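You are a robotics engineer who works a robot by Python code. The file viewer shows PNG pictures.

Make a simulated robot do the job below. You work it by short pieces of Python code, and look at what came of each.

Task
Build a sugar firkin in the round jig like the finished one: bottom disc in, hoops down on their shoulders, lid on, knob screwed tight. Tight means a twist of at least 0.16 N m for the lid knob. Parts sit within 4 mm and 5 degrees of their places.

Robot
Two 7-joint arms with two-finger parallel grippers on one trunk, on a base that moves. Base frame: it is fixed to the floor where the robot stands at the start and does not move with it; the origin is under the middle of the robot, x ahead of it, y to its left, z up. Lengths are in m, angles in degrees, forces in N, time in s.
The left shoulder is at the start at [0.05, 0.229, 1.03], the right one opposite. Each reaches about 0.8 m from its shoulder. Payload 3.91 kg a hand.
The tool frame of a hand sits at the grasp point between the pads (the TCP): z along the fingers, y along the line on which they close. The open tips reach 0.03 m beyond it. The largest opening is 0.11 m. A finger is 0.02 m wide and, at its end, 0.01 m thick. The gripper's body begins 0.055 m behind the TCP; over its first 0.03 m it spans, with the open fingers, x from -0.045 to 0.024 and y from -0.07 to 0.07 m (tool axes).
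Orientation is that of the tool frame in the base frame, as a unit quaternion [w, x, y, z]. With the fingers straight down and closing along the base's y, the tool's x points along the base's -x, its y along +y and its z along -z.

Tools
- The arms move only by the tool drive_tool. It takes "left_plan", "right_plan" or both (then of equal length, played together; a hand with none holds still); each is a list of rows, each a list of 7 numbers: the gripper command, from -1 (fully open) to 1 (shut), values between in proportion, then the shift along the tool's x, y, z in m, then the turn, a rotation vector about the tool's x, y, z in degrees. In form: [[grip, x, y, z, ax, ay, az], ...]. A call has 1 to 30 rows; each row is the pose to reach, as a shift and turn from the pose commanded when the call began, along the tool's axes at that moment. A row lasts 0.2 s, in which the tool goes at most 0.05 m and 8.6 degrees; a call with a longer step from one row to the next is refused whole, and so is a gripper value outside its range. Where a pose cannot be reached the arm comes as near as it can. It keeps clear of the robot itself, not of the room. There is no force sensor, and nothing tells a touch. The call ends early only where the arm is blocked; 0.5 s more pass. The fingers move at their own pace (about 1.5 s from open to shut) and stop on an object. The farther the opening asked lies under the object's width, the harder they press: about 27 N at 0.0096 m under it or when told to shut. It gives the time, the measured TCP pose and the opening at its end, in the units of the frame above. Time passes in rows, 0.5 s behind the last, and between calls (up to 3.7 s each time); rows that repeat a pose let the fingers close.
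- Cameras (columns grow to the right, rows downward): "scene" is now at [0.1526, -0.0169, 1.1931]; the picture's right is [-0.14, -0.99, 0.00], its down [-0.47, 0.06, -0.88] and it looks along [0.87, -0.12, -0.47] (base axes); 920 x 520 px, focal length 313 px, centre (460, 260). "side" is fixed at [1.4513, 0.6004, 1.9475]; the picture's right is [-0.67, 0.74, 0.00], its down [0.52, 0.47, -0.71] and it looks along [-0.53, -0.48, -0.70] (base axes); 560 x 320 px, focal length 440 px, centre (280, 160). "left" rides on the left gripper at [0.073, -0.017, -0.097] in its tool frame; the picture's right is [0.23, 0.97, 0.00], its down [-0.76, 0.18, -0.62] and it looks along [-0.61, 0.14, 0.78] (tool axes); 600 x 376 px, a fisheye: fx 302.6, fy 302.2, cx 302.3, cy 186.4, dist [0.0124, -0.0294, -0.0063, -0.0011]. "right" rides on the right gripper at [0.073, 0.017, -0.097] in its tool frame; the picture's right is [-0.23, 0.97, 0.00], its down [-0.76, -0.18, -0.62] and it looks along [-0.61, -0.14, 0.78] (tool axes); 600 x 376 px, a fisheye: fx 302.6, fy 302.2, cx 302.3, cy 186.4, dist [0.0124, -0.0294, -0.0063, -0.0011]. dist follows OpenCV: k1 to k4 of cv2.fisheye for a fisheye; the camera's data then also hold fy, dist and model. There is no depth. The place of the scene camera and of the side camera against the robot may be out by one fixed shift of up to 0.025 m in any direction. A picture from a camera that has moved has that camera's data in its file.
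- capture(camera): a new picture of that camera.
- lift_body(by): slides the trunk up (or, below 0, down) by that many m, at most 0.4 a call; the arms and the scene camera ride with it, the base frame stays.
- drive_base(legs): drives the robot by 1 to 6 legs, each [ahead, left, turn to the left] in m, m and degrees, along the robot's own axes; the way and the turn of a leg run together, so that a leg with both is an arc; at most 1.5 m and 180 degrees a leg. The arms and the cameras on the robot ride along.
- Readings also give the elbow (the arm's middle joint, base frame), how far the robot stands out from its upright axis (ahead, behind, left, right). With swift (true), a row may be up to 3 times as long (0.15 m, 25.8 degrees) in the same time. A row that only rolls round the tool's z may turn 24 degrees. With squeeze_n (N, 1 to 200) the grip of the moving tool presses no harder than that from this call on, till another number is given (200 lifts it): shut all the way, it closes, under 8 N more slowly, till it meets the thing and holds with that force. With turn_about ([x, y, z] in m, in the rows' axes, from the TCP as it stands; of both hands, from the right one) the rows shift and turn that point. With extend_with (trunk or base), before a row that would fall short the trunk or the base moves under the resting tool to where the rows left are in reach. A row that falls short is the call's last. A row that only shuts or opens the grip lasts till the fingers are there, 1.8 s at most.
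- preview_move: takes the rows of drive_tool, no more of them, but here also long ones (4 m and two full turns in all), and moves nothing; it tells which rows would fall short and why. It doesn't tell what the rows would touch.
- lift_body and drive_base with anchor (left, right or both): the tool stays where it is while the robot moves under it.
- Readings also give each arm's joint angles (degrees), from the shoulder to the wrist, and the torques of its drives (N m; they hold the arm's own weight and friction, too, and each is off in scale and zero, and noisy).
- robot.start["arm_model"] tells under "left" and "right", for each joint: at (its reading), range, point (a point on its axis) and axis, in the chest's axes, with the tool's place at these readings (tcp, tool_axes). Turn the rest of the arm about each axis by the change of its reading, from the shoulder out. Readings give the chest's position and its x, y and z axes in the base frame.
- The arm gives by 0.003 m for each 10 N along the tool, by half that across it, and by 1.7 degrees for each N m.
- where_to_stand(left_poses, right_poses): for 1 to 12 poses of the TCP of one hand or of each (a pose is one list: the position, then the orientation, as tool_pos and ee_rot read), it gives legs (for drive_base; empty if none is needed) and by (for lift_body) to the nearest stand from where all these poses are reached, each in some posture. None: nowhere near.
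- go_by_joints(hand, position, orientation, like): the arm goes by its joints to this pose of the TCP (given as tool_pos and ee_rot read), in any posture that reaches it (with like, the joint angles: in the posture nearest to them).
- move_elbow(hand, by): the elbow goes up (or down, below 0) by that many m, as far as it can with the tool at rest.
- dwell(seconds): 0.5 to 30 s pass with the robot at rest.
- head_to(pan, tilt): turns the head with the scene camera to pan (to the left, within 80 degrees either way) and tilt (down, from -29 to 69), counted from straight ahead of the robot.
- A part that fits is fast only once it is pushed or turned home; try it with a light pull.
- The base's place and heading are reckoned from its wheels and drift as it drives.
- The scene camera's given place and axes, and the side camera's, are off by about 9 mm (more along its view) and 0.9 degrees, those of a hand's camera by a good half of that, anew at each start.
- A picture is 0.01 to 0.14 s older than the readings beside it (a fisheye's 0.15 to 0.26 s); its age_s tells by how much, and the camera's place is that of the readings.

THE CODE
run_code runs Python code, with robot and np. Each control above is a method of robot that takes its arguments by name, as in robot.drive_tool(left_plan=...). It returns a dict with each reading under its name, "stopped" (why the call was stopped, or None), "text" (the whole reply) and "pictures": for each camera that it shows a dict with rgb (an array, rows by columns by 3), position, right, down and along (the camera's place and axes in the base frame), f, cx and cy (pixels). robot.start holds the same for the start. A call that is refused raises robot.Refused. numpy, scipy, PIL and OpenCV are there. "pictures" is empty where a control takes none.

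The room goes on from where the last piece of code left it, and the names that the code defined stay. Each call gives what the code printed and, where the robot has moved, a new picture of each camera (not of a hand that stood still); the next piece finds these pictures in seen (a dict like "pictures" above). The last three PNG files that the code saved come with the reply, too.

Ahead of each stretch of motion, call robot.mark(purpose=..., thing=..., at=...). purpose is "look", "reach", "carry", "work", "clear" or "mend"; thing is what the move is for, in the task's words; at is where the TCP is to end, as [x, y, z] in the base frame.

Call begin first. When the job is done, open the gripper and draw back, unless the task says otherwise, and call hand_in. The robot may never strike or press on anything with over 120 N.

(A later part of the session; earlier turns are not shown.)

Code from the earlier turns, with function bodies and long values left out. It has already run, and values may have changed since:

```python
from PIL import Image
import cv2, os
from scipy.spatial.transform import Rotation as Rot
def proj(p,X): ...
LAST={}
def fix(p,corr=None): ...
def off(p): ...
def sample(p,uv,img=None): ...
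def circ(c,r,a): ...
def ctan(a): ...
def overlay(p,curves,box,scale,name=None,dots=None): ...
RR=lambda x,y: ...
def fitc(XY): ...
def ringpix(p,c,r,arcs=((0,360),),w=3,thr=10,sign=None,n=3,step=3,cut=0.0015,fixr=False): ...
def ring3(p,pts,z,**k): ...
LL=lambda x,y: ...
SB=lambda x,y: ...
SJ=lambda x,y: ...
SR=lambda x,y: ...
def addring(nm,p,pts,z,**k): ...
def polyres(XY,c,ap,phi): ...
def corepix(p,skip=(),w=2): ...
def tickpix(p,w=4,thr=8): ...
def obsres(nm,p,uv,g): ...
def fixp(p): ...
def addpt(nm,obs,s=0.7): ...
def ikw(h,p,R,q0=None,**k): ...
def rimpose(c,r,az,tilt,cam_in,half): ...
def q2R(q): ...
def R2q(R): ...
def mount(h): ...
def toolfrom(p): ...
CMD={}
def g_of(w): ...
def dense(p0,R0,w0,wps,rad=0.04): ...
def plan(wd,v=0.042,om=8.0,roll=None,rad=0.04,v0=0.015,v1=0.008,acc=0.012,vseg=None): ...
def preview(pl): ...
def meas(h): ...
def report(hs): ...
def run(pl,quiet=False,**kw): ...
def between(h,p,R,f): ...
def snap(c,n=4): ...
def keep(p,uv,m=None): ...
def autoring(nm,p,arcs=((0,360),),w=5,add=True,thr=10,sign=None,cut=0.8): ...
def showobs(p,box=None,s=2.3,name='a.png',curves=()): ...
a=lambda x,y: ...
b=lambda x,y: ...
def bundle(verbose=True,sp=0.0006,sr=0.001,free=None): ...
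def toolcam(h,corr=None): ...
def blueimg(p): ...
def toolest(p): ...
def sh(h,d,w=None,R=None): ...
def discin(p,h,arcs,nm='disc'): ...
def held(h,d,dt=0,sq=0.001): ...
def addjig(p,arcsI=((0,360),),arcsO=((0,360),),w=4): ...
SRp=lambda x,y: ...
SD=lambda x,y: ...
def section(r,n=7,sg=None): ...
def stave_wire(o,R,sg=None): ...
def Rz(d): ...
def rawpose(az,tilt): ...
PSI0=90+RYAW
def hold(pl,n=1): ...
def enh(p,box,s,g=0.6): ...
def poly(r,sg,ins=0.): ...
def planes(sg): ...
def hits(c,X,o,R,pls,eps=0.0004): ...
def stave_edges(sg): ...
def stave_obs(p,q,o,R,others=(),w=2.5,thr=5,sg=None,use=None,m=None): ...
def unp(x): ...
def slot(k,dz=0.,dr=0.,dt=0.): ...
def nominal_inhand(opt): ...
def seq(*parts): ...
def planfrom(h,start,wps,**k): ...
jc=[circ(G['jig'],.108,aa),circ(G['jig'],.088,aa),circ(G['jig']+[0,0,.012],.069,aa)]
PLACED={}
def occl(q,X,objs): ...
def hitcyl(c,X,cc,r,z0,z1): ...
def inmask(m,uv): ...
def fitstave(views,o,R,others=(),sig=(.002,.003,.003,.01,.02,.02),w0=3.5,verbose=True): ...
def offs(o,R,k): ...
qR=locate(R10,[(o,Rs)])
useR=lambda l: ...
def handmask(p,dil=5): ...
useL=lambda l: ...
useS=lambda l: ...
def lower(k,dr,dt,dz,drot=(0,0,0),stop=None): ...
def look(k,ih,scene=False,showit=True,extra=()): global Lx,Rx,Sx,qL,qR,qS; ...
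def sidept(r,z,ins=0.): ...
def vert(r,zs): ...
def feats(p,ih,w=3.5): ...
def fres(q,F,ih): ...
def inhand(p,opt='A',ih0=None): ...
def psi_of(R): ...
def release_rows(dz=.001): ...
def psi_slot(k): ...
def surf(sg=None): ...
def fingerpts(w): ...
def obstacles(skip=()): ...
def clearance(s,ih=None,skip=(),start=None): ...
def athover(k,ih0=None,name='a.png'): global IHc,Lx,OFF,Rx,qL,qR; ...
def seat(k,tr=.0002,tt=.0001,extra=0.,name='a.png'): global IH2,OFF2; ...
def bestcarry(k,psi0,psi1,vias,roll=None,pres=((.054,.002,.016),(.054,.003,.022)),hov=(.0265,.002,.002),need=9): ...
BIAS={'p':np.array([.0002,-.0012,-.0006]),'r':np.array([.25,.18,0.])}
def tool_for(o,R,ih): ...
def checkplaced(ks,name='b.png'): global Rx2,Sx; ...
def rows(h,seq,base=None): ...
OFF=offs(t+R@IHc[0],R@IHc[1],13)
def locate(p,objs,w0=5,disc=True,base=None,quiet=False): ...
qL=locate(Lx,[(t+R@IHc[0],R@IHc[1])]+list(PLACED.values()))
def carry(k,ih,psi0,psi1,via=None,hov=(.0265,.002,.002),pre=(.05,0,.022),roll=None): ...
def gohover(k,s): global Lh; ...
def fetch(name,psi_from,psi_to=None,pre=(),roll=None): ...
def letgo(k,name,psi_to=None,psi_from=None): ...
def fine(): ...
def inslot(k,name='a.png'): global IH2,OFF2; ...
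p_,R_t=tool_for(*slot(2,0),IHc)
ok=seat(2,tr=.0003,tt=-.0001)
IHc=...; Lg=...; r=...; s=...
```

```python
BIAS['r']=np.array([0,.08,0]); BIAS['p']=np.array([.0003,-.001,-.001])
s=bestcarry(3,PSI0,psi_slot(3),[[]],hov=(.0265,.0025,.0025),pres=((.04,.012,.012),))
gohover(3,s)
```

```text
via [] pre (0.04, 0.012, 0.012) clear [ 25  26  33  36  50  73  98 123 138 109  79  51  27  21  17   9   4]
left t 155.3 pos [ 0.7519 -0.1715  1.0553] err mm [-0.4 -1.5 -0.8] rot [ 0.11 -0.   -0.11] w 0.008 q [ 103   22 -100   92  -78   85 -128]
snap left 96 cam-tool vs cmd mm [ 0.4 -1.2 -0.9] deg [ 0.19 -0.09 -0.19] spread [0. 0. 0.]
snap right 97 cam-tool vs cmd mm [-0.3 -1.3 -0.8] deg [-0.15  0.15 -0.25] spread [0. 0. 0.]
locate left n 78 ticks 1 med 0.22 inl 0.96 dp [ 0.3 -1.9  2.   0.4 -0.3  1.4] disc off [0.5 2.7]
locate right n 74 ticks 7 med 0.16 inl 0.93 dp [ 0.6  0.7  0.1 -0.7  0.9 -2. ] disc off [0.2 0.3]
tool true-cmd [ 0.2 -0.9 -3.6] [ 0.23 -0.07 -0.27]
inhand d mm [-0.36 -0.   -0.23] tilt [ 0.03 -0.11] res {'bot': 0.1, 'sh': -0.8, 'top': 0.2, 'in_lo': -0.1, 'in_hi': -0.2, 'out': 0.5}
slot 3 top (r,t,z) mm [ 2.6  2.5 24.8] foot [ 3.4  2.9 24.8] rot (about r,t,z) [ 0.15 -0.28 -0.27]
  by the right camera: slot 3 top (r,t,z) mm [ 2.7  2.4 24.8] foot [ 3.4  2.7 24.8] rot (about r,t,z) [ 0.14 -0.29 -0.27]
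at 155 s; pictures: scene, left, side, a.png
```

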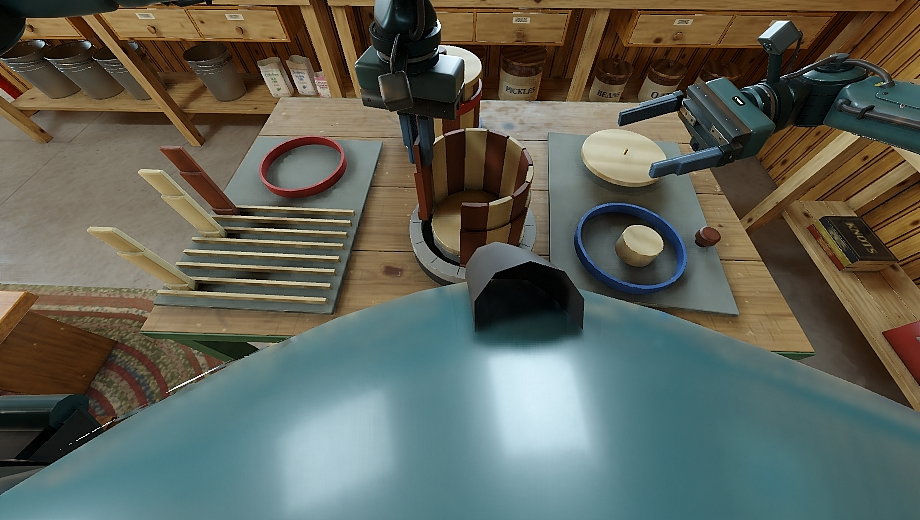

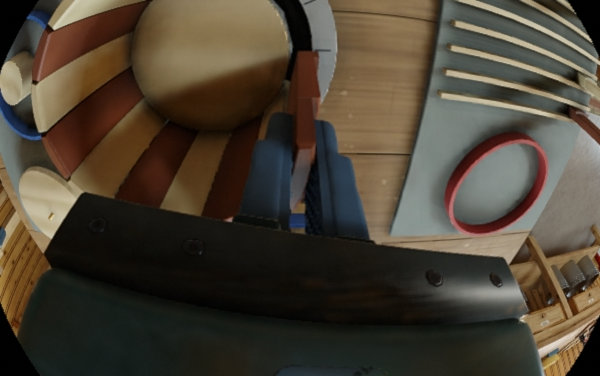

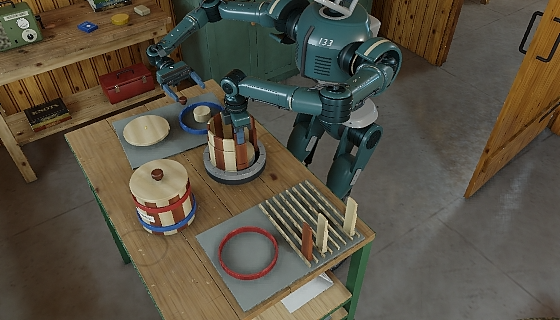

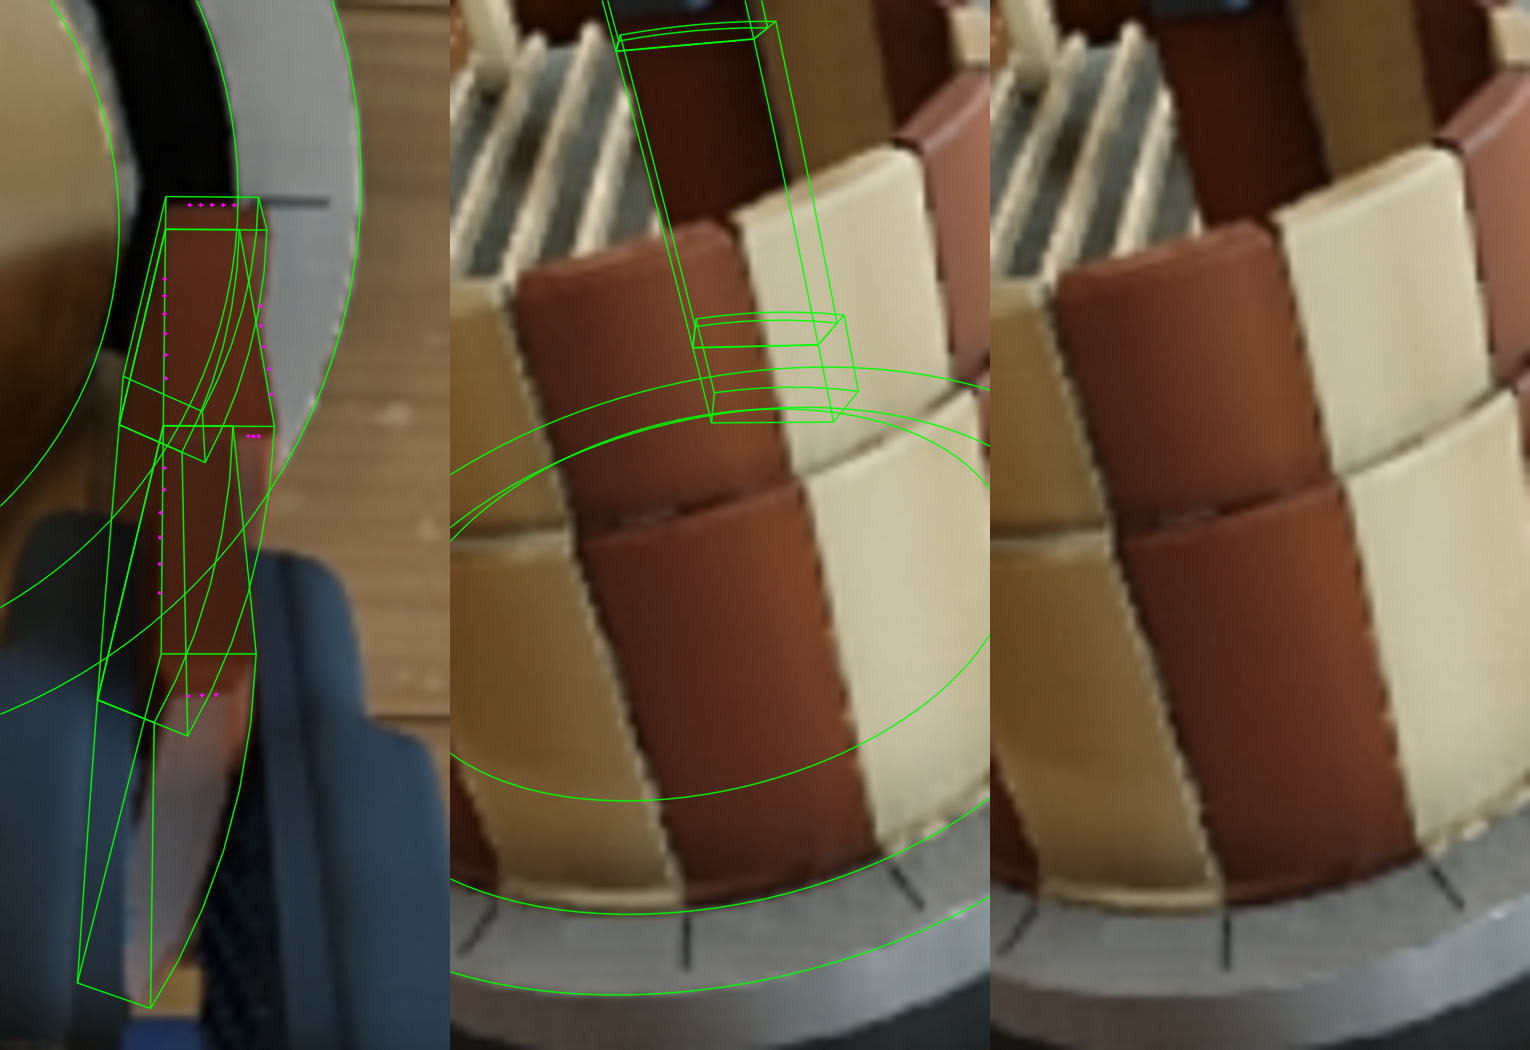

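```python
def look(k,ih):
    global Lx,Rx,qL,qR
    Lx=snap('left',6); Rx=snap('right',4); t,R=toolfrom(Lx); o=t+R@ih[0]; Rs=R@ih[1]; objs=[(o,Rs)]+list(PLACED.values())
    d=(np.array(LAST['left_tool_pos'])+CMD['left'][0]+BIAS['p']+t)/3-t; Lx['position']=Lx['position']+d   # blend three noisy sources
    qL=locate(Lx,objs,disc=False); qR=locate(Rx,objs,disc=False); t,R=toolest(Lx); print('tool true-cmd',np.round((t-CMD['left'][0])*1e3,1),np.round(np.degrees(Rot.from_matrix(R@CMD['left'][1].T).as_rotvec()),2))
    return t,R
def scenefit(k,o,Rs,name=None):
    global Sx
    Sx=snap('scene',3); objs=[(o,Rs)]+list(PLACED.values()); t,R=toolest(Lx); q=fix(Sx)
    m=handmask(Sx,2).astype(np.uint8)
    for pts in (fingerpts(.008),np.array([[x,y,z] for x in(-.047,.09) for y in(-.075,.075) for z in(-.055,-.2)])):
        cv2.fillConvexPoly(m,cv2.convexHull(np.round(proj(q,t+pts@R.T)).astype(np.int32)),1)
    Sx['mask']=cv2.dilate(m,np.ones((3,3),np.uint8))>0
    qS=locate(Sx,objs,disc=False)
    o2,R2_,d=fitstave([(Sx,qS,.4,lambda l:l[0]=='v' or l.startswith('bot'))],o,Rs,list(PLACED.values()),w0=2,sig=(.001,.001,.001,.004,.004,.004),verbose=False); print('  by the head camera:',end=' '); offs(o2,R2_,k)
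    return qS
def athover(k,ih0=None,name='a.png'):
    global IHc,OFF
    t,R=look(k,IHc); IHc=inhand(Lx,ih0=ih0); o=t+R@IHc[0]; Rs=R@IHc[1]; OFF=offs(o,Rs,k); qS=scenefit(k,o,Rs)
    cur=stave_wire(o,Rs)
    Image.fromarray(np.hstack([overlay(qL,cur+jc,(250,0,355,210),5,dots=np.vstack([Lx['fd'],Lx['dots']])),overlay(qS,cur,(400,135,500,285),7),overlay(qS,[],(400,135,470,285),7)])).save(name)
athover(3,name='c.png'); Lh=Lx
assert abs(OFF[1][1]-.0026)<.0008 and abs(OFF[1][0]-.0034)<.0008
ok=seat(3,tr=.0003,tt=-.0001); print(ok)
if ok:
    letgo(3,'A0'); checkplaced([2,3]); Lg=snap('left',6); IHc=inhand(Lg)
    s=bestcarry(4,PSI0,psi_slot(4),[[]],hov=(.0265,.0025,.0025),pres=((.04,.012,.012),(.04,.016,.008))); r=preview({'left':s})
```

```text
snap left 98 cam-tool vs cmd mm [ 0.4 -1.2 -0.9] deg [ 0.19 -0.09 -0.19] spread [0. 0. 0.]
snap right 99 cam-tool vs cmd mm [-0.3 -1.3 -0.8] deg [-0.15  0.15 -0.25] spread [0. 0. 0.]
locate left n 49 ticks 1 med 0.28 inl 0.92 dp [ 0.4 -1.5  1.9  0.4 -0.3  0.9] disc off [0.2 0.3]
locate right n 76 ticks 7 med 0.15 inl 0.93 dp [ 0.6  0.7  0.  -0.8  0.9 -1.9] disc off [0.2 0.3]
tool true-cmd [ 0.1 -0.8 -3.3] [ 0.22 -0.07 -0.25]
inhand d mm [-0.35 -0.   -0.23] tilt [ 0.02 -0.12] res {'bot': 0.1, 'sh': -0.8, 'top': 0.2, 'in_lo': -0.1, 'in_hi': -0.2, 'out': 0.5}
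slot 3 top (r,t,z) mm [ 2.6  2.6 25.1] foot [ 3.3  3.  25.1] rot (about r,t,z) [ 0.14 -0.27 -0.25]
locate scene n 119 ticks 6 med 0.13 inl 0.95 dp [-0.5 -0.1  0.1 -0.3  0.9 -0.2] disc off [0.2 0.3]
  by the head camera: slot 3 top (r,t,z) mm [ 2.2  2.3 25.4] foot [ 3.3  2.7 25.4] rot (about r,t,z) [ 0.16 -0.41 -0.19]
left t 157.1 pos [ 0.7532 -0.1759  1.031 ] err mm [-0.6 -2.1  0. ] rot [ 0.11 -0.   -0.11] w 0.008 q [ 101   21 -101   92  -80   83 -127]
snap left 101 cam-tool vs cmd mm [ 0.3 -0.3 -0.2] deg [ 0.21 -0.13 -0.14] spread [0. 0. 0.]
snap right 102 cam-tool vs cmd mm [-0.3 -1.3 -0.9] deg [-0.15  0.15 -0.25] spread [0. 0. 0.]
locate left n 50 ticks 1 med 0.21 inl 1.00 dp [ 0.  -1.2  1.4  0.4 -0.8  0.7] disc off [0.2 0.3]
locate right n 75 ticks 7 med 0.13 inl 0.95 dp [ 0.7  0.6 -0.  -0.8  0.6 -1.8] disc off [0.2 0.3]
tool true-cmd [-0.1 -1.2 -2.3] [ 0.2  -0.11 -0.2 ]
slip px {'bot': 0.1, 'sh': 0.0, 'top': 0.0, 'in_lo': 0.5, 'in_hi': 0.0, 'out': -0.0}
slot 3 top (r,t,z) mm [-0.6 -0.3  1. ] foot [ 0.1 -0.   1. ] rot (about r,t,z) [ 0.1  -0.28 -0.2 ]
True
fetch clearance 9 22
left t 162.4 pos [0.7099 0.2345 1.0145] err mm [-0.4 -0.3  2.5] rot [0.02 0.16 0.4 ] w 0.008 q [ 107   90 -108  111  -90   89  -73]
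snap right 104 cam-tool vs cmd mm [-0.3 -1.3 -0.9] deg [-0.15  0.15 -0.25] spread [0. 0. 0.]
locate right n 78 ticks 7 med 0.13 inl 0.96 dp [ 0.5  0.5  0.2 -0.8  1.3 -1.8] disc off [0.2 0.3]
locate scene n 170 ticks 6 med 0.15 inl 0.90 dp [-0.4 -0.  -0.2 -0.3  0.7 -0.2] disc off [-0.3  0.1]
slot 2 top (r,t,z) mm [0.2 0.1 1.4] foot [-0.   0.2  1.4] rot (about r,t,z) [0.03 0.09 0.02]
slot 3 top (r,t,z) mm [ 0.4 -0.9  0.8] foot [ 0.5 -0.6  0.8] rot (about r,t,z) [ 0.1  -0.03  0.07]
snap left 106 cam-tool vs cmd mm [-0.8 -1.7  2.1] deg [0.13 0.18 0.31] spread [0. 0. 0.]
inhand d mm [-0.16  0.1   1.26] tilt [ 0.   -0.36] res {'bot': 0.0, 'sh': 0.1, 'top': -0.2, 'in_lo': -0.1, 'in_hi': -0.6, 'out': 0.9}
via [] pre (0.04, 0.016, 0.008) clear [ 76  77  79  86  99 118 140 141 104  67  36  21  14   7   4]
15 rows: every row is in reach
at 162 s; pictures: scene, left, side, c.png, a.png, b.png
```

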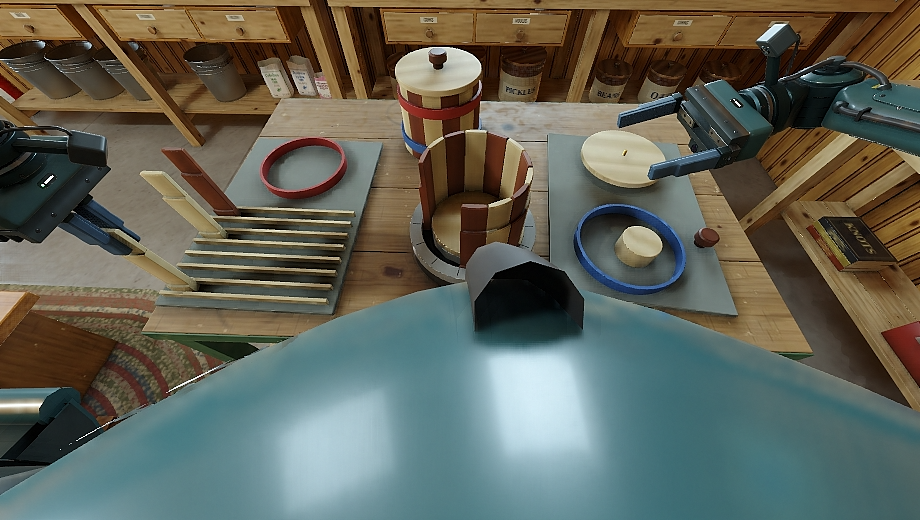

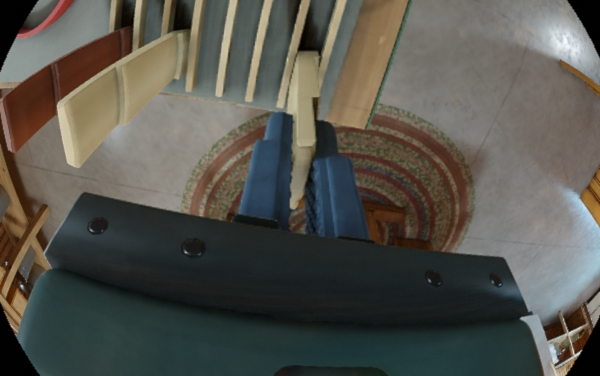

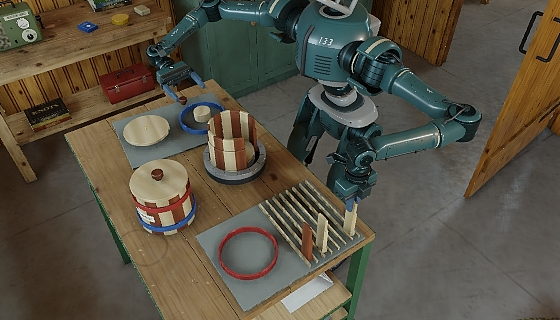

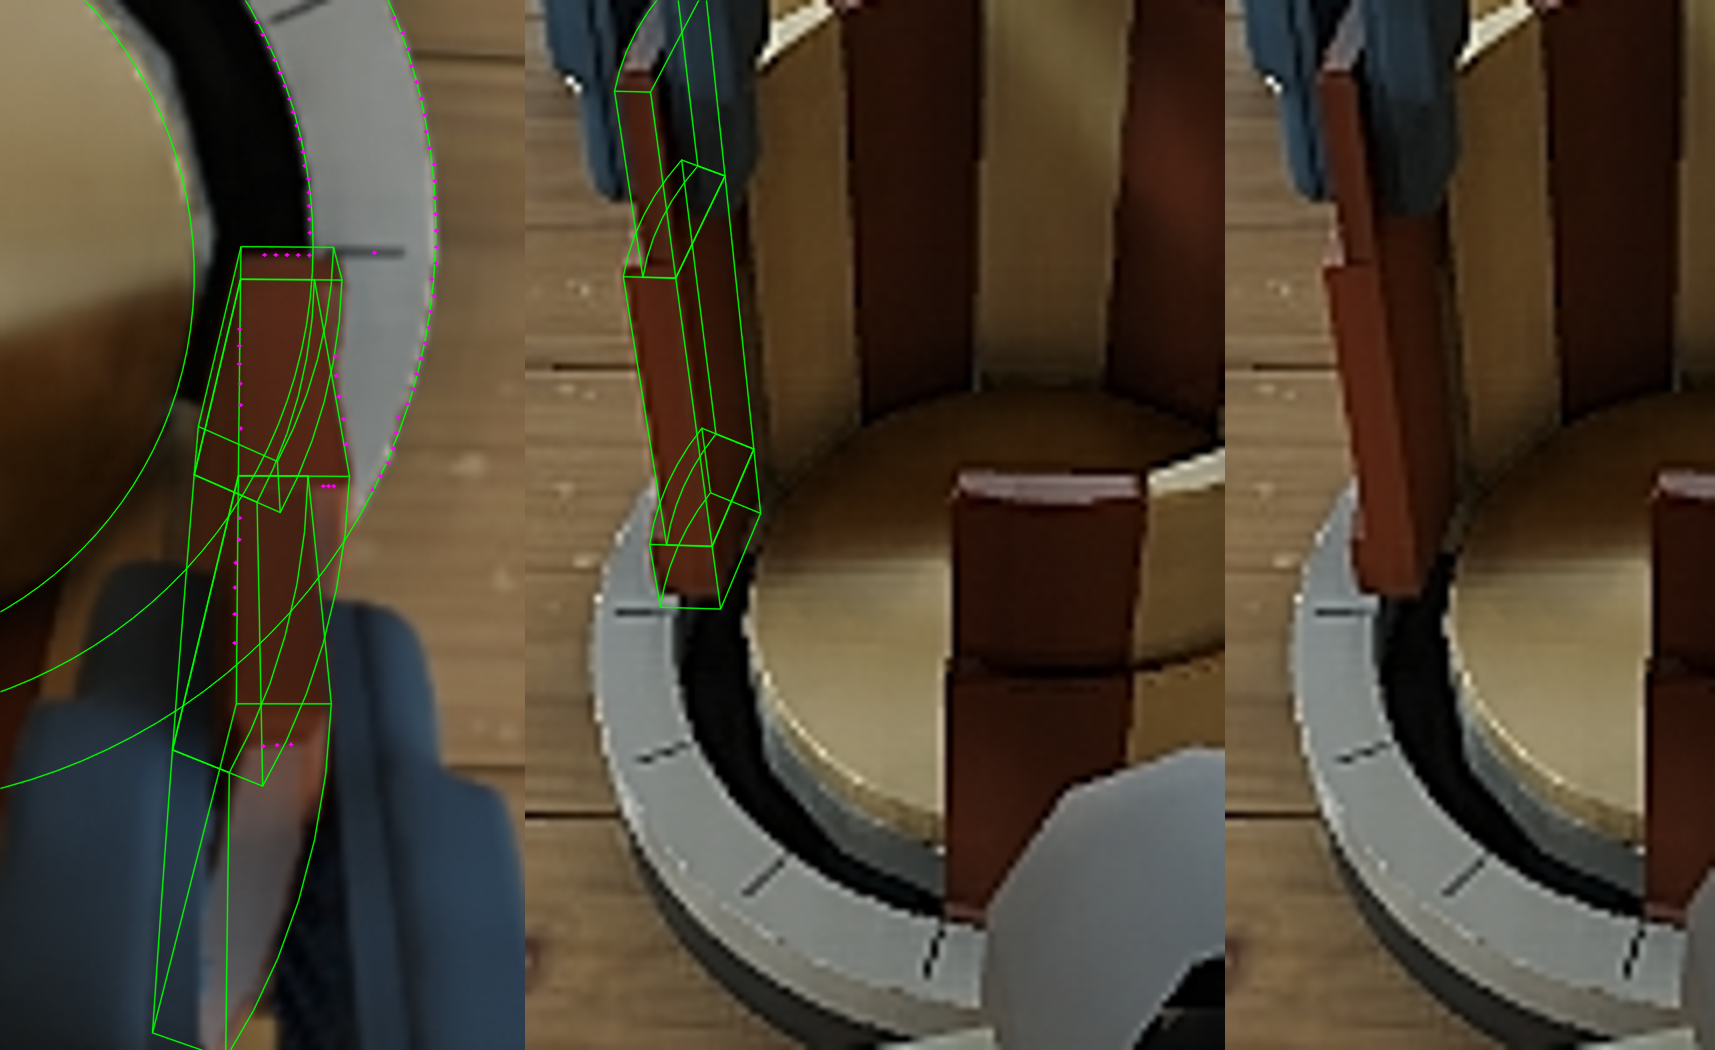

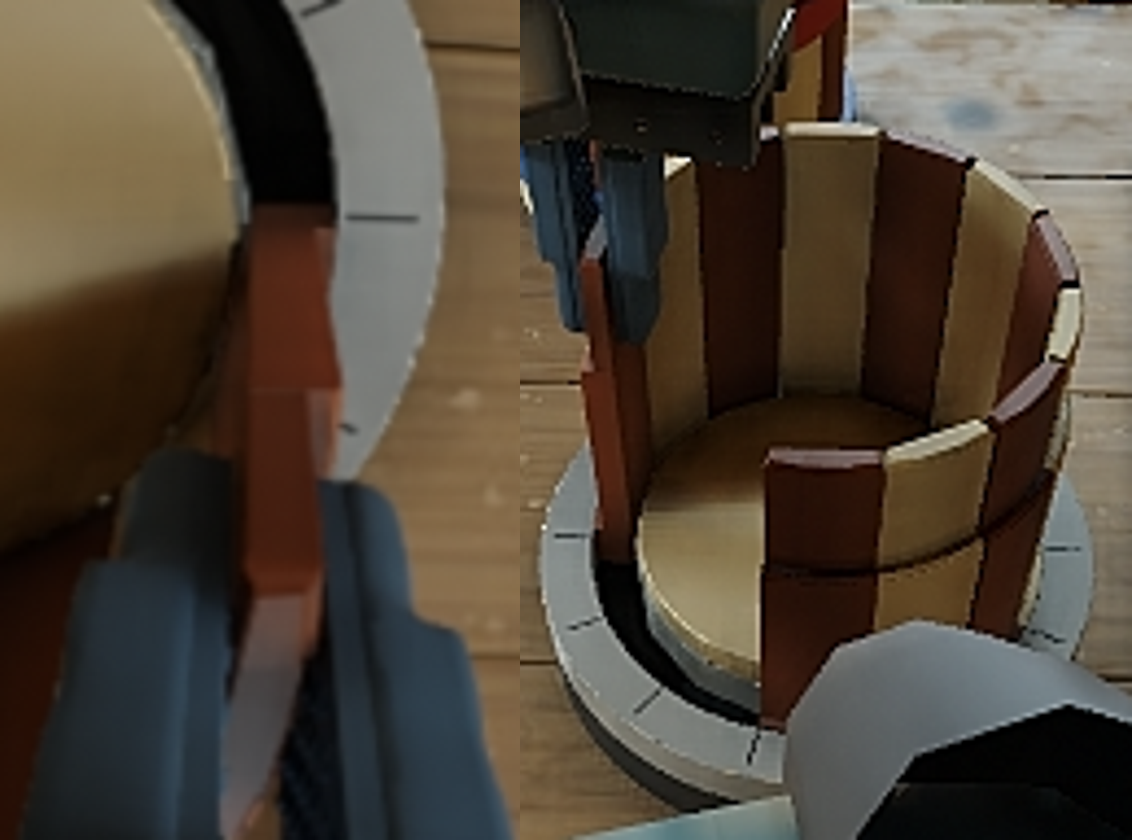

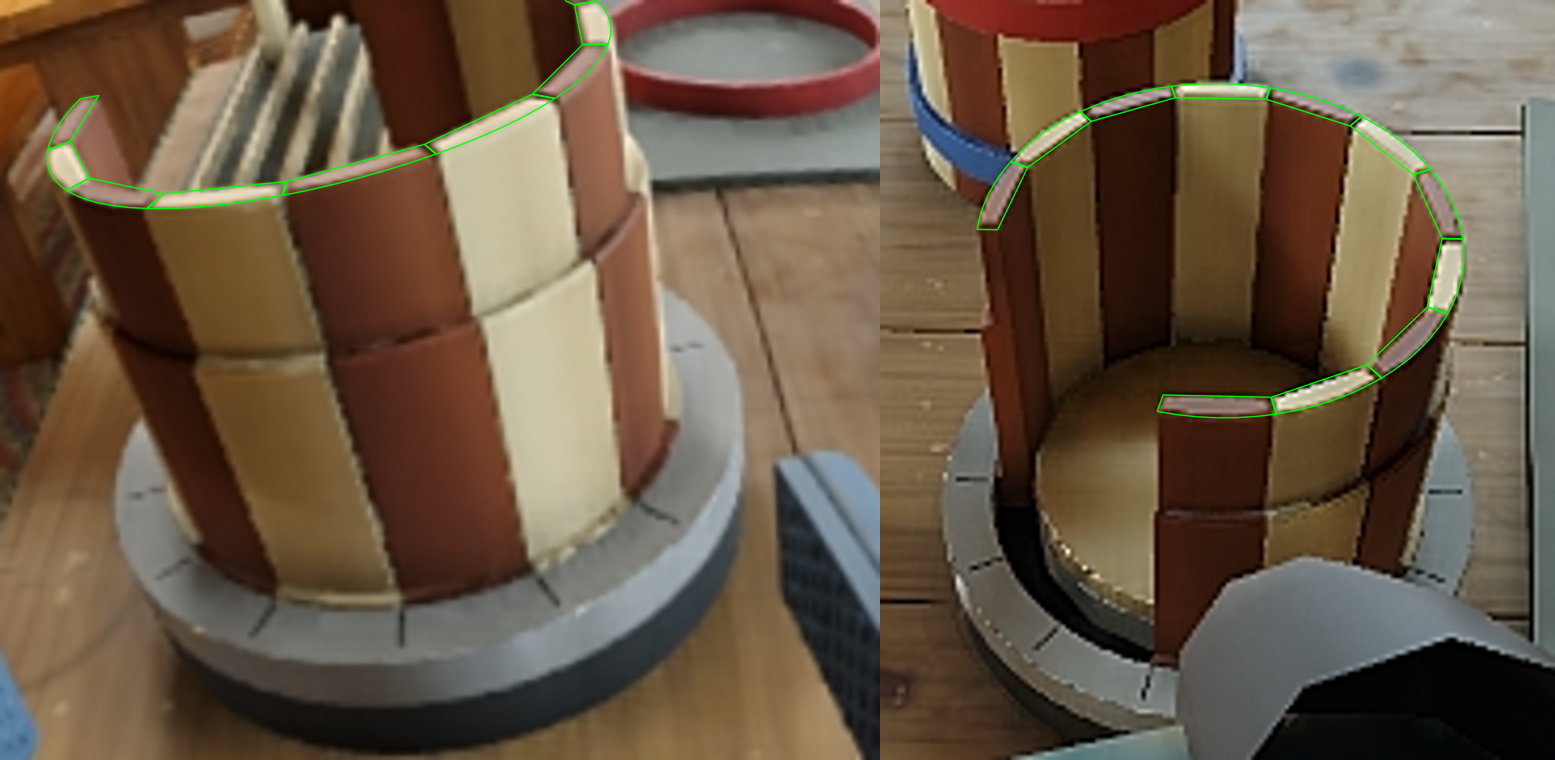

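```python
gohover(4,s)
```

```text
left t 165.9 pos [ 0.7195 -0.1647  1.0561] err mm [ 0.9 -1.1 -0.5] rot [ 0.23  0.18 -0.06] w 0.008 q [ 105   24 -101  101  -77   83  -96]
snap left 107 cam-tool vs cmd mm [-0.1 -1.8  0. ] deg [ 0.2   0.04 -0.06] spread [0. 0. 0.]
snap right 108 cam-tool vs cmd mm [-0.3 -1.2 -0.8] deg [-0.16  0.15 -0.25] spread [0. 0. 0.]
locate left n 50 ticks 1 med 0.23 inl 0.98 dp [ 0.3 -0.9  1.2  0.3 -0.4  0.9] disc off [0.2 0.3]
locate right n 75 ticks 7 med 0.13 inl 0.92 dp [ 0.5  0.7  0.1 -0.7  1.4 -1.5] disc off [0.2 0.3]
tool true-cmd [ 0.3 -1.  -2. ] [ 0.21  0.06 -0.11]
inhand d mm [-0.25 -0.18  1.33] tilt [ 0.04 -0.35] res {'bot': 0.0, 'sh': 0.1, 'top': -0.1, 'in_lo': 0.5, 'in_hi': -0.2, 'out': 0.2}
slot 4 top (r,t,z) mm [ 2.2  2.4 25.4] foot [ 2.7  2.4 25.4] rot (about r,t,z) [-0.01 -0.17 -0.11]
locate scene n 105 ticks 6 med 0.14 inl 0.91 dp [-0.5  0.1 -0.2 -0.1  0.8  0.1] disc off [0.2 0.3]
  by the head camera: slot 4 top (r,t,z) mm [ 2.1  2.6 25.5] foot [ 2.9  2.6 25.6] rot (about r,t,z) [-0.01 -0.3  -0.17]
at 166 s; pictures: scene, left, side, a.png
```

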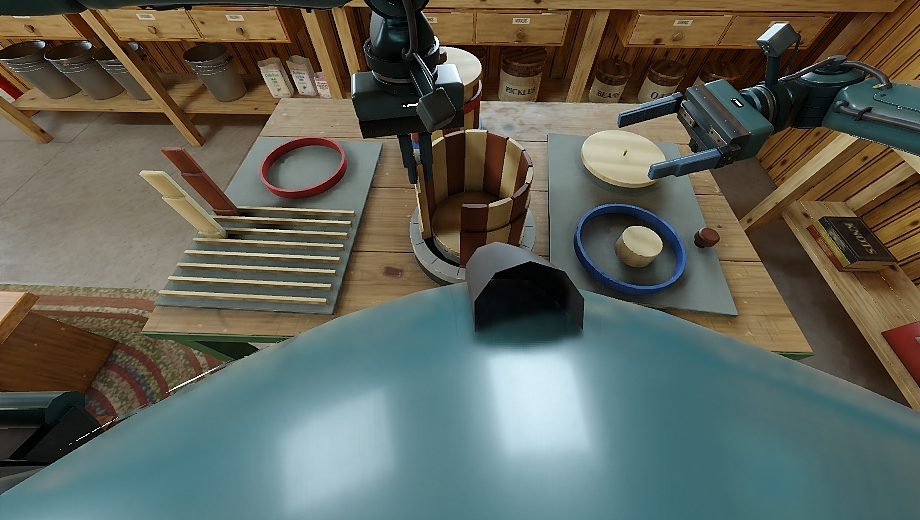

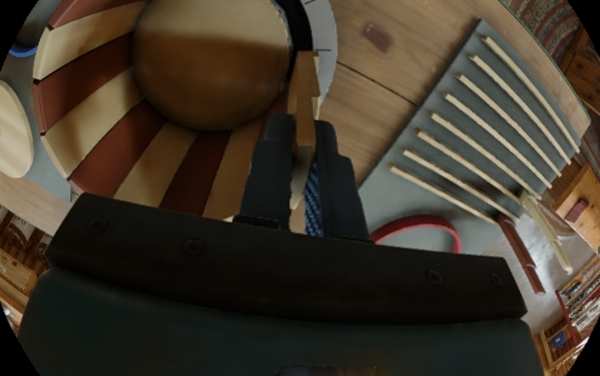

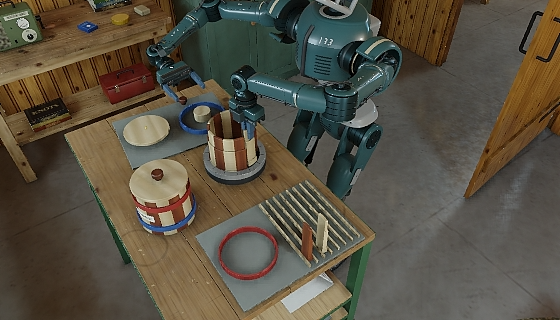

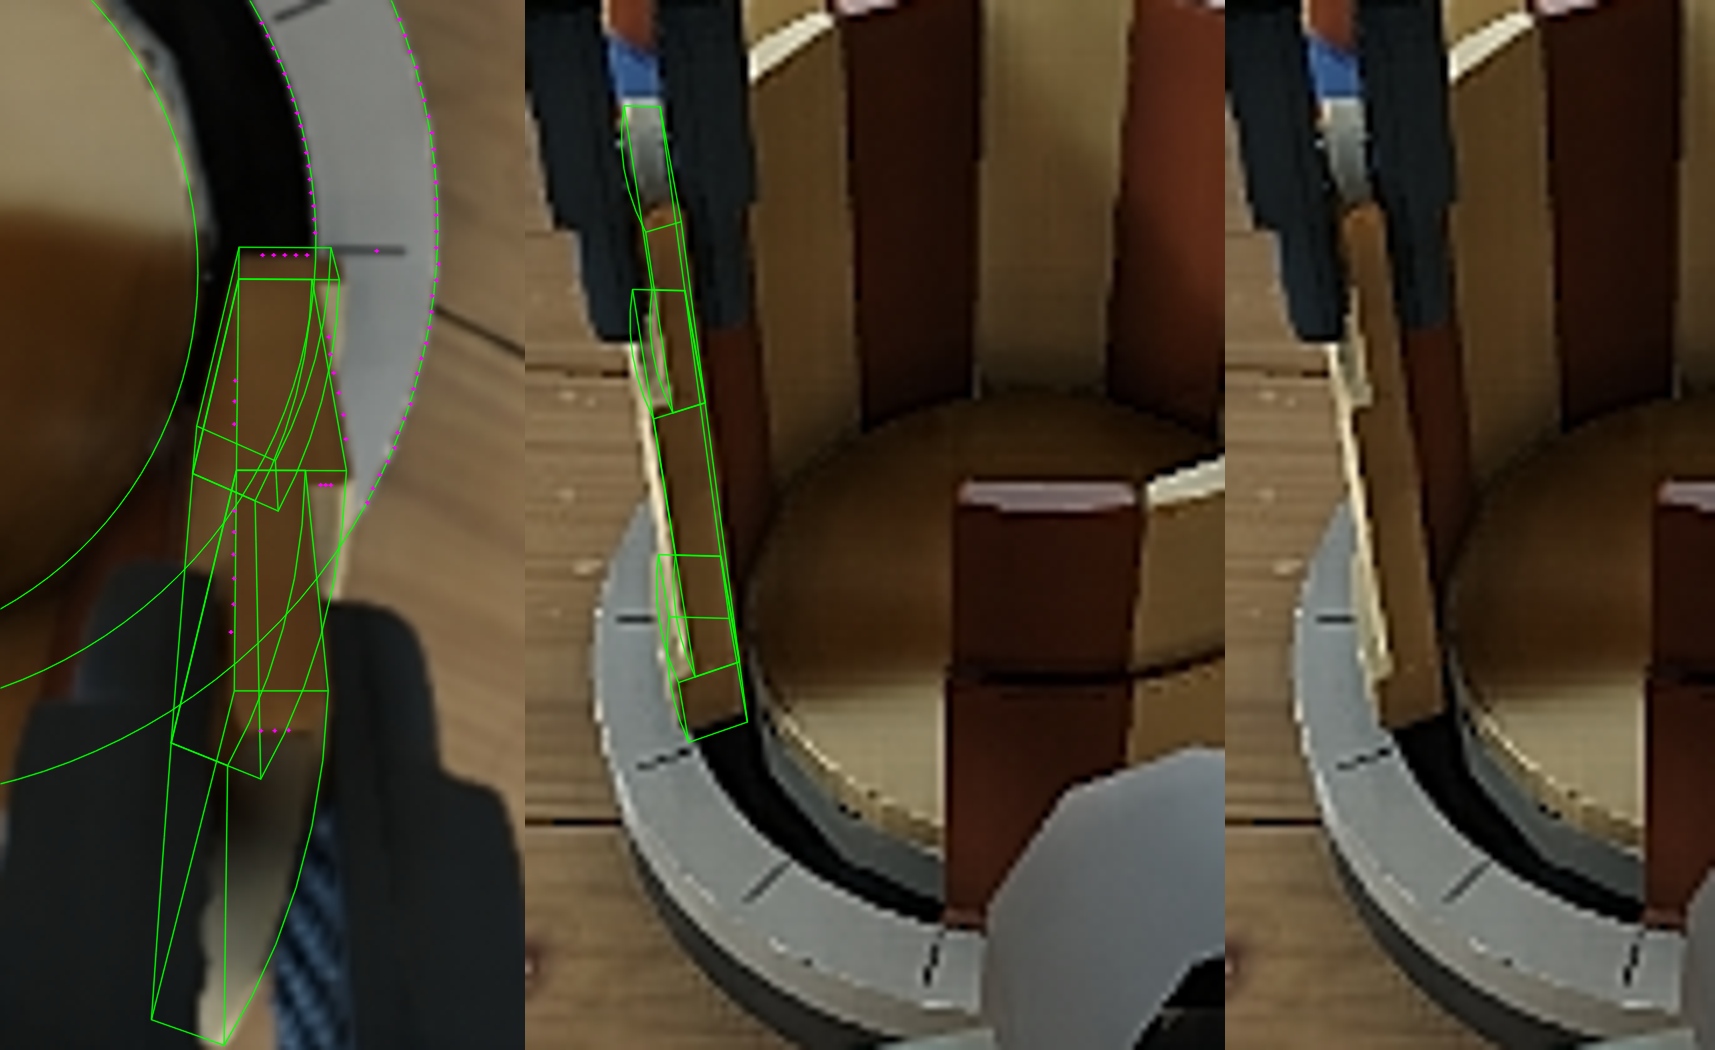

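```python
ok=seat(4,tr=.0003,tt=-.0002); print(ok)
if ok:
    letgo(4,'D0'); checkplaced([3,4,7]); Lg=snap('left',6); IHc=inhand(Lg)
    s=bestcarry(5,PSI0,psi_slot(5),[[]],hov=(.0265,.0025,.0025),pres=((.04,.012,.012),(.04,.016,.008))); r=preview({'left':s})
```

```text
left t 167.8 pos [ 0.7232 -0.1679  1.0306] err mm [ 2.  -2.1 -0.7] rot [0.   0.18 0.06] w 0.008 q [ 103   24 -103  100  -80   80  -96]
snap left 110 cam-tool vs cmd mm [ 1.1 -0.1 -1.5] deg [-0.06 -0.02 -0.01] spread [0. 0. 0.]
snap right 111 cam-tool vs cmd mm [-0.4 -1.4 -0.9] deg [-0.14  0.15 -0.25] spread [0. 0. 0.]
locate left n 51 ticks 1 med 0.18 inl 0.98 dp [ 0.8 -1.8  1.8  0.4 -0.3  1.1] disc off [0.2 0.3]
locate right n 72 ticks 7 med 0.12 inl 0.93 dp [ 0.6  0.6  0.1 -0.6  1.1 -1.6] disc off [0.2 0.3]
tool true-cmd [ 0.6 -0.3 -3.6] [-0.03  0.01 -0.07]
slip px {'bot': 0.0, 'sh': -0.0, 'top': 0.0, 'in_lo': 0.0, 'in_hi': -0.1, 'out': 0.2}
slot 4 top (r,t,z) mm [ 0.7 -0.5 -1.5] foot [ 0.5 -0.7 -1.5] rot (about r,t,z) [-0.06  0.07 -0.07]
True
fetch clearance 9 19
left t 172.5 pos [0.86   0.1962 1.0121] err mm [-1.1 -1.4  0.1] rot [0.18 0.14 0.15] w 0.008 q [ 104   60 -112   76  -81   82  -80]
snap right 113 cam-tool vs cmd mm [-0.3 -1.3 -0.9] deg [-0.15  0.15 -0.25] spread [0. 0. 0.]
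locate right n 77 ticks 7 med 0.11 inl 0.96 dp [ 0.6  0.4  0.9 -0.6  1.3 -1. ] disc off [0.2 0.3]
locate scene n 135 ticks 6 med 0.13 inl 0.91 dp [-0.4 -0.   0.1  0.   0.8 -0.5] disc off [-0.4 -0.5]
slot 3 top (r,t,z) mm [ 1.5  0.6 -0.9] foot [ 1.1  1.  -0.9] rot (about r,t,z) [0.13 0.13 0.01]
slot 4 top (r,t,z) mm [ 0.1 -1.  -0.5] foot [ 0.7  4.8 -0.4] rot (about r,t,z) [ 2.19 -0.23  0.14]
slot 7 top (r,t,z) mm [0.2 0.4 0. ] foot [-0.7 -0.5  0. ] rot (about r,t,z) [-0.33  0.34 -0.03]
snap left 115 cam-tool vs cmd mm [-1.   0.4  1. ] deg [ 0.12  0.12 -0.03] spread [0. 0. 0.]
inhand d mm [-0.31 -0.28  1.36] tilt [ 0.01 -0.3 ] res {'bot': 0.0, 'sh': 0.1, 'top': -0.1, 'in_lo': 0.1, 'in_hi': 0.2, 'out': -0.0}
via [] pre (0.04, 0.016, 0.008) clear [ 25  26  34  42  63  95 129 113  78  46  24  18  10   6   3]
15 rows: every row is in reach
at 173 s; pictures: scene, left, side, a.png, b.png
```

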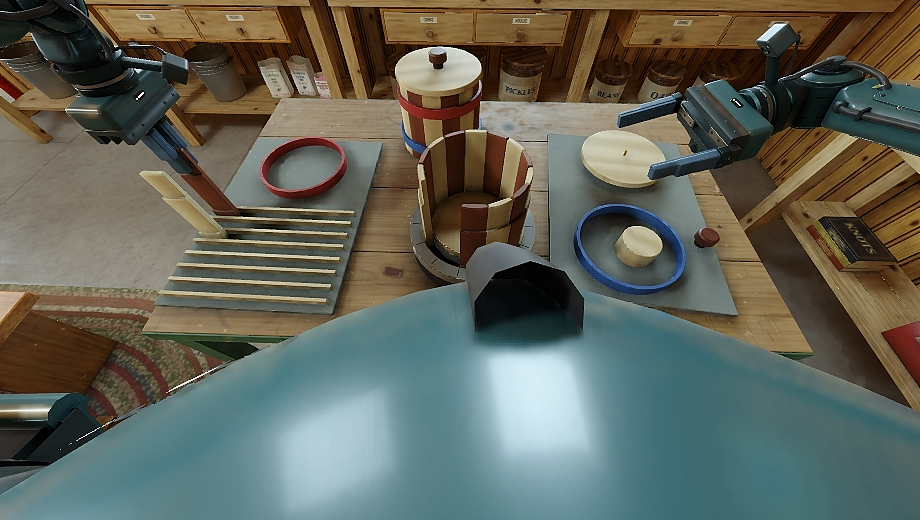

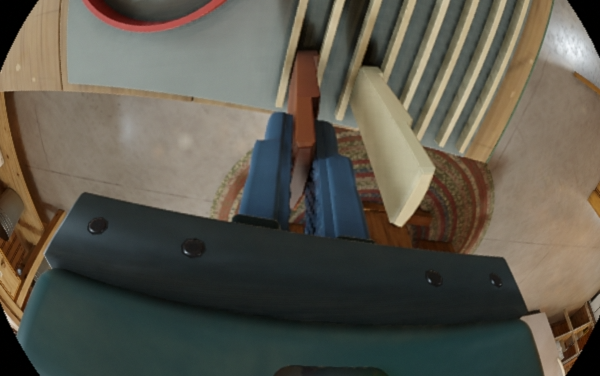

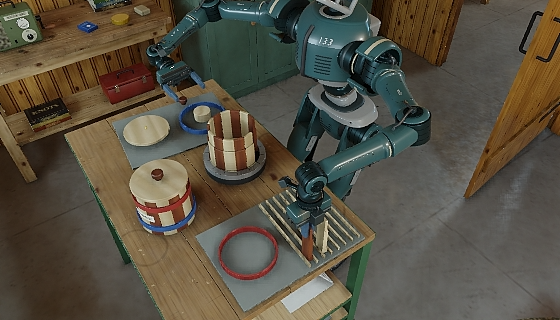

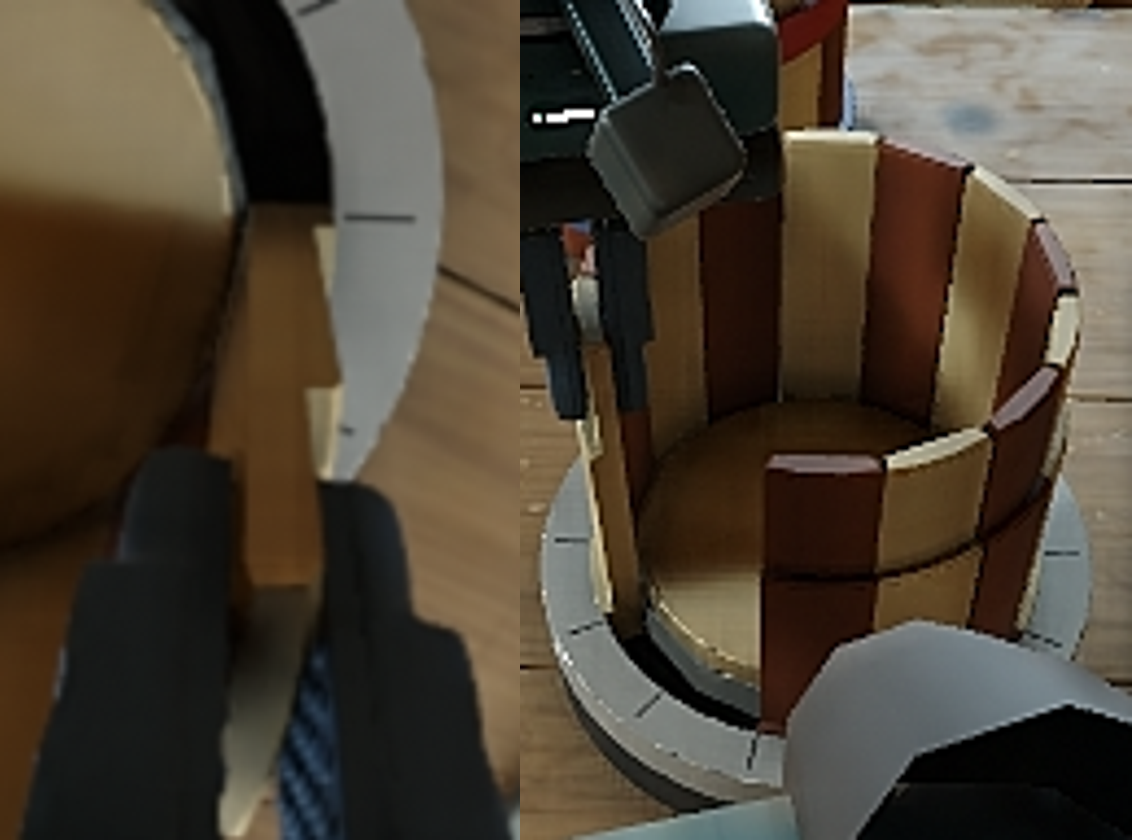

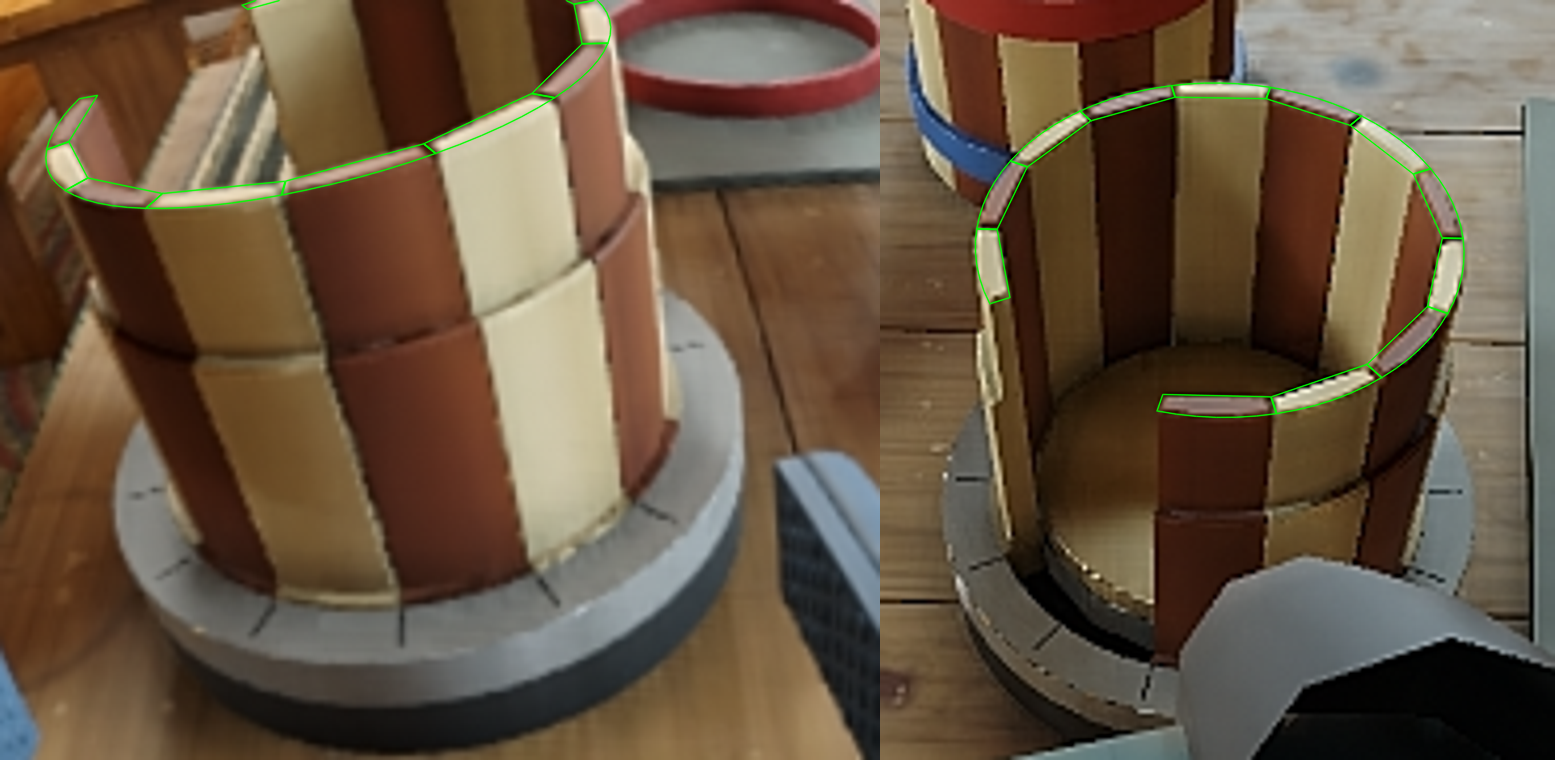

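```python
gohover(5,s)
o4=stave_wire(*slot(4))+stave_wire(*slot(7))
overlay(qL,o4,(150,0,360,220),5,'b.png');
```

```text
left t 176.0 pos [ 0.686  -0.1738  1.0562] err mm [ 1.  -1.7 -0.5] rot [0.04 0.14 0.13] w 0.008 q [ 107   23 -102  106  -76   81  -64]
snap left 116 cam-tool vs cmd mm [ 0.5 -0.7 -0.3] deg [0.08 0.16 0.05] spread [0. 0. 0.]
snap right 117 cam-tool vs cmd mm [-0.4 -1.2 -0.8] deg [-0.16  0.15 -0.25] spread [0. 0. 0.]
locate left n 47 ticks 1 med 0.18 inl 0.94 dp [ 0.3 -1.   0.9  0.5 -0.4  0.8] disc off [0.2 0.3]
locate right n 71 ticks 7 med 0.15 inl 0.93 dp [ 0.9  0.7  0.1 -0.8  0.7 -2.1] disc off [0.2 0.3]
tool true-cmd [ 0.2 -1.1 -2. ] [ 0.08  0.18 -0.  ]
inhand d mm [-0.23 -0.19  0.08] tilt [ 0.05 -0.16] res {'bot': 0.1, 'sh': -0.5, 'top': 0.1, 'in_lo': 0.4, 'in_hi': -0.3, 'out': 0.2}
slot 5 top (r,t,z) mm [ 2.5  2.7 26.8] foot [ 2.7  3.2 26.8] rot (about r,t,z) [ 0.2  -0.07 -0.  ]
locate scene n 89 ticks 6 med 0.13 inl 0.96 dp [-0.3  0.   0.3  0.   0.7  1. ] disc off [0.2 0.3]
  by the head camera: slot 5 top (r,t,z) mm [ 3.8  5.3 26.5] foot [ 4.4  5.9 26.5] rot (about r,t,z) [ 0.2  -0.25 -0.63]
at 176 s; pictures: scene, left, side, a.png, b.png
```

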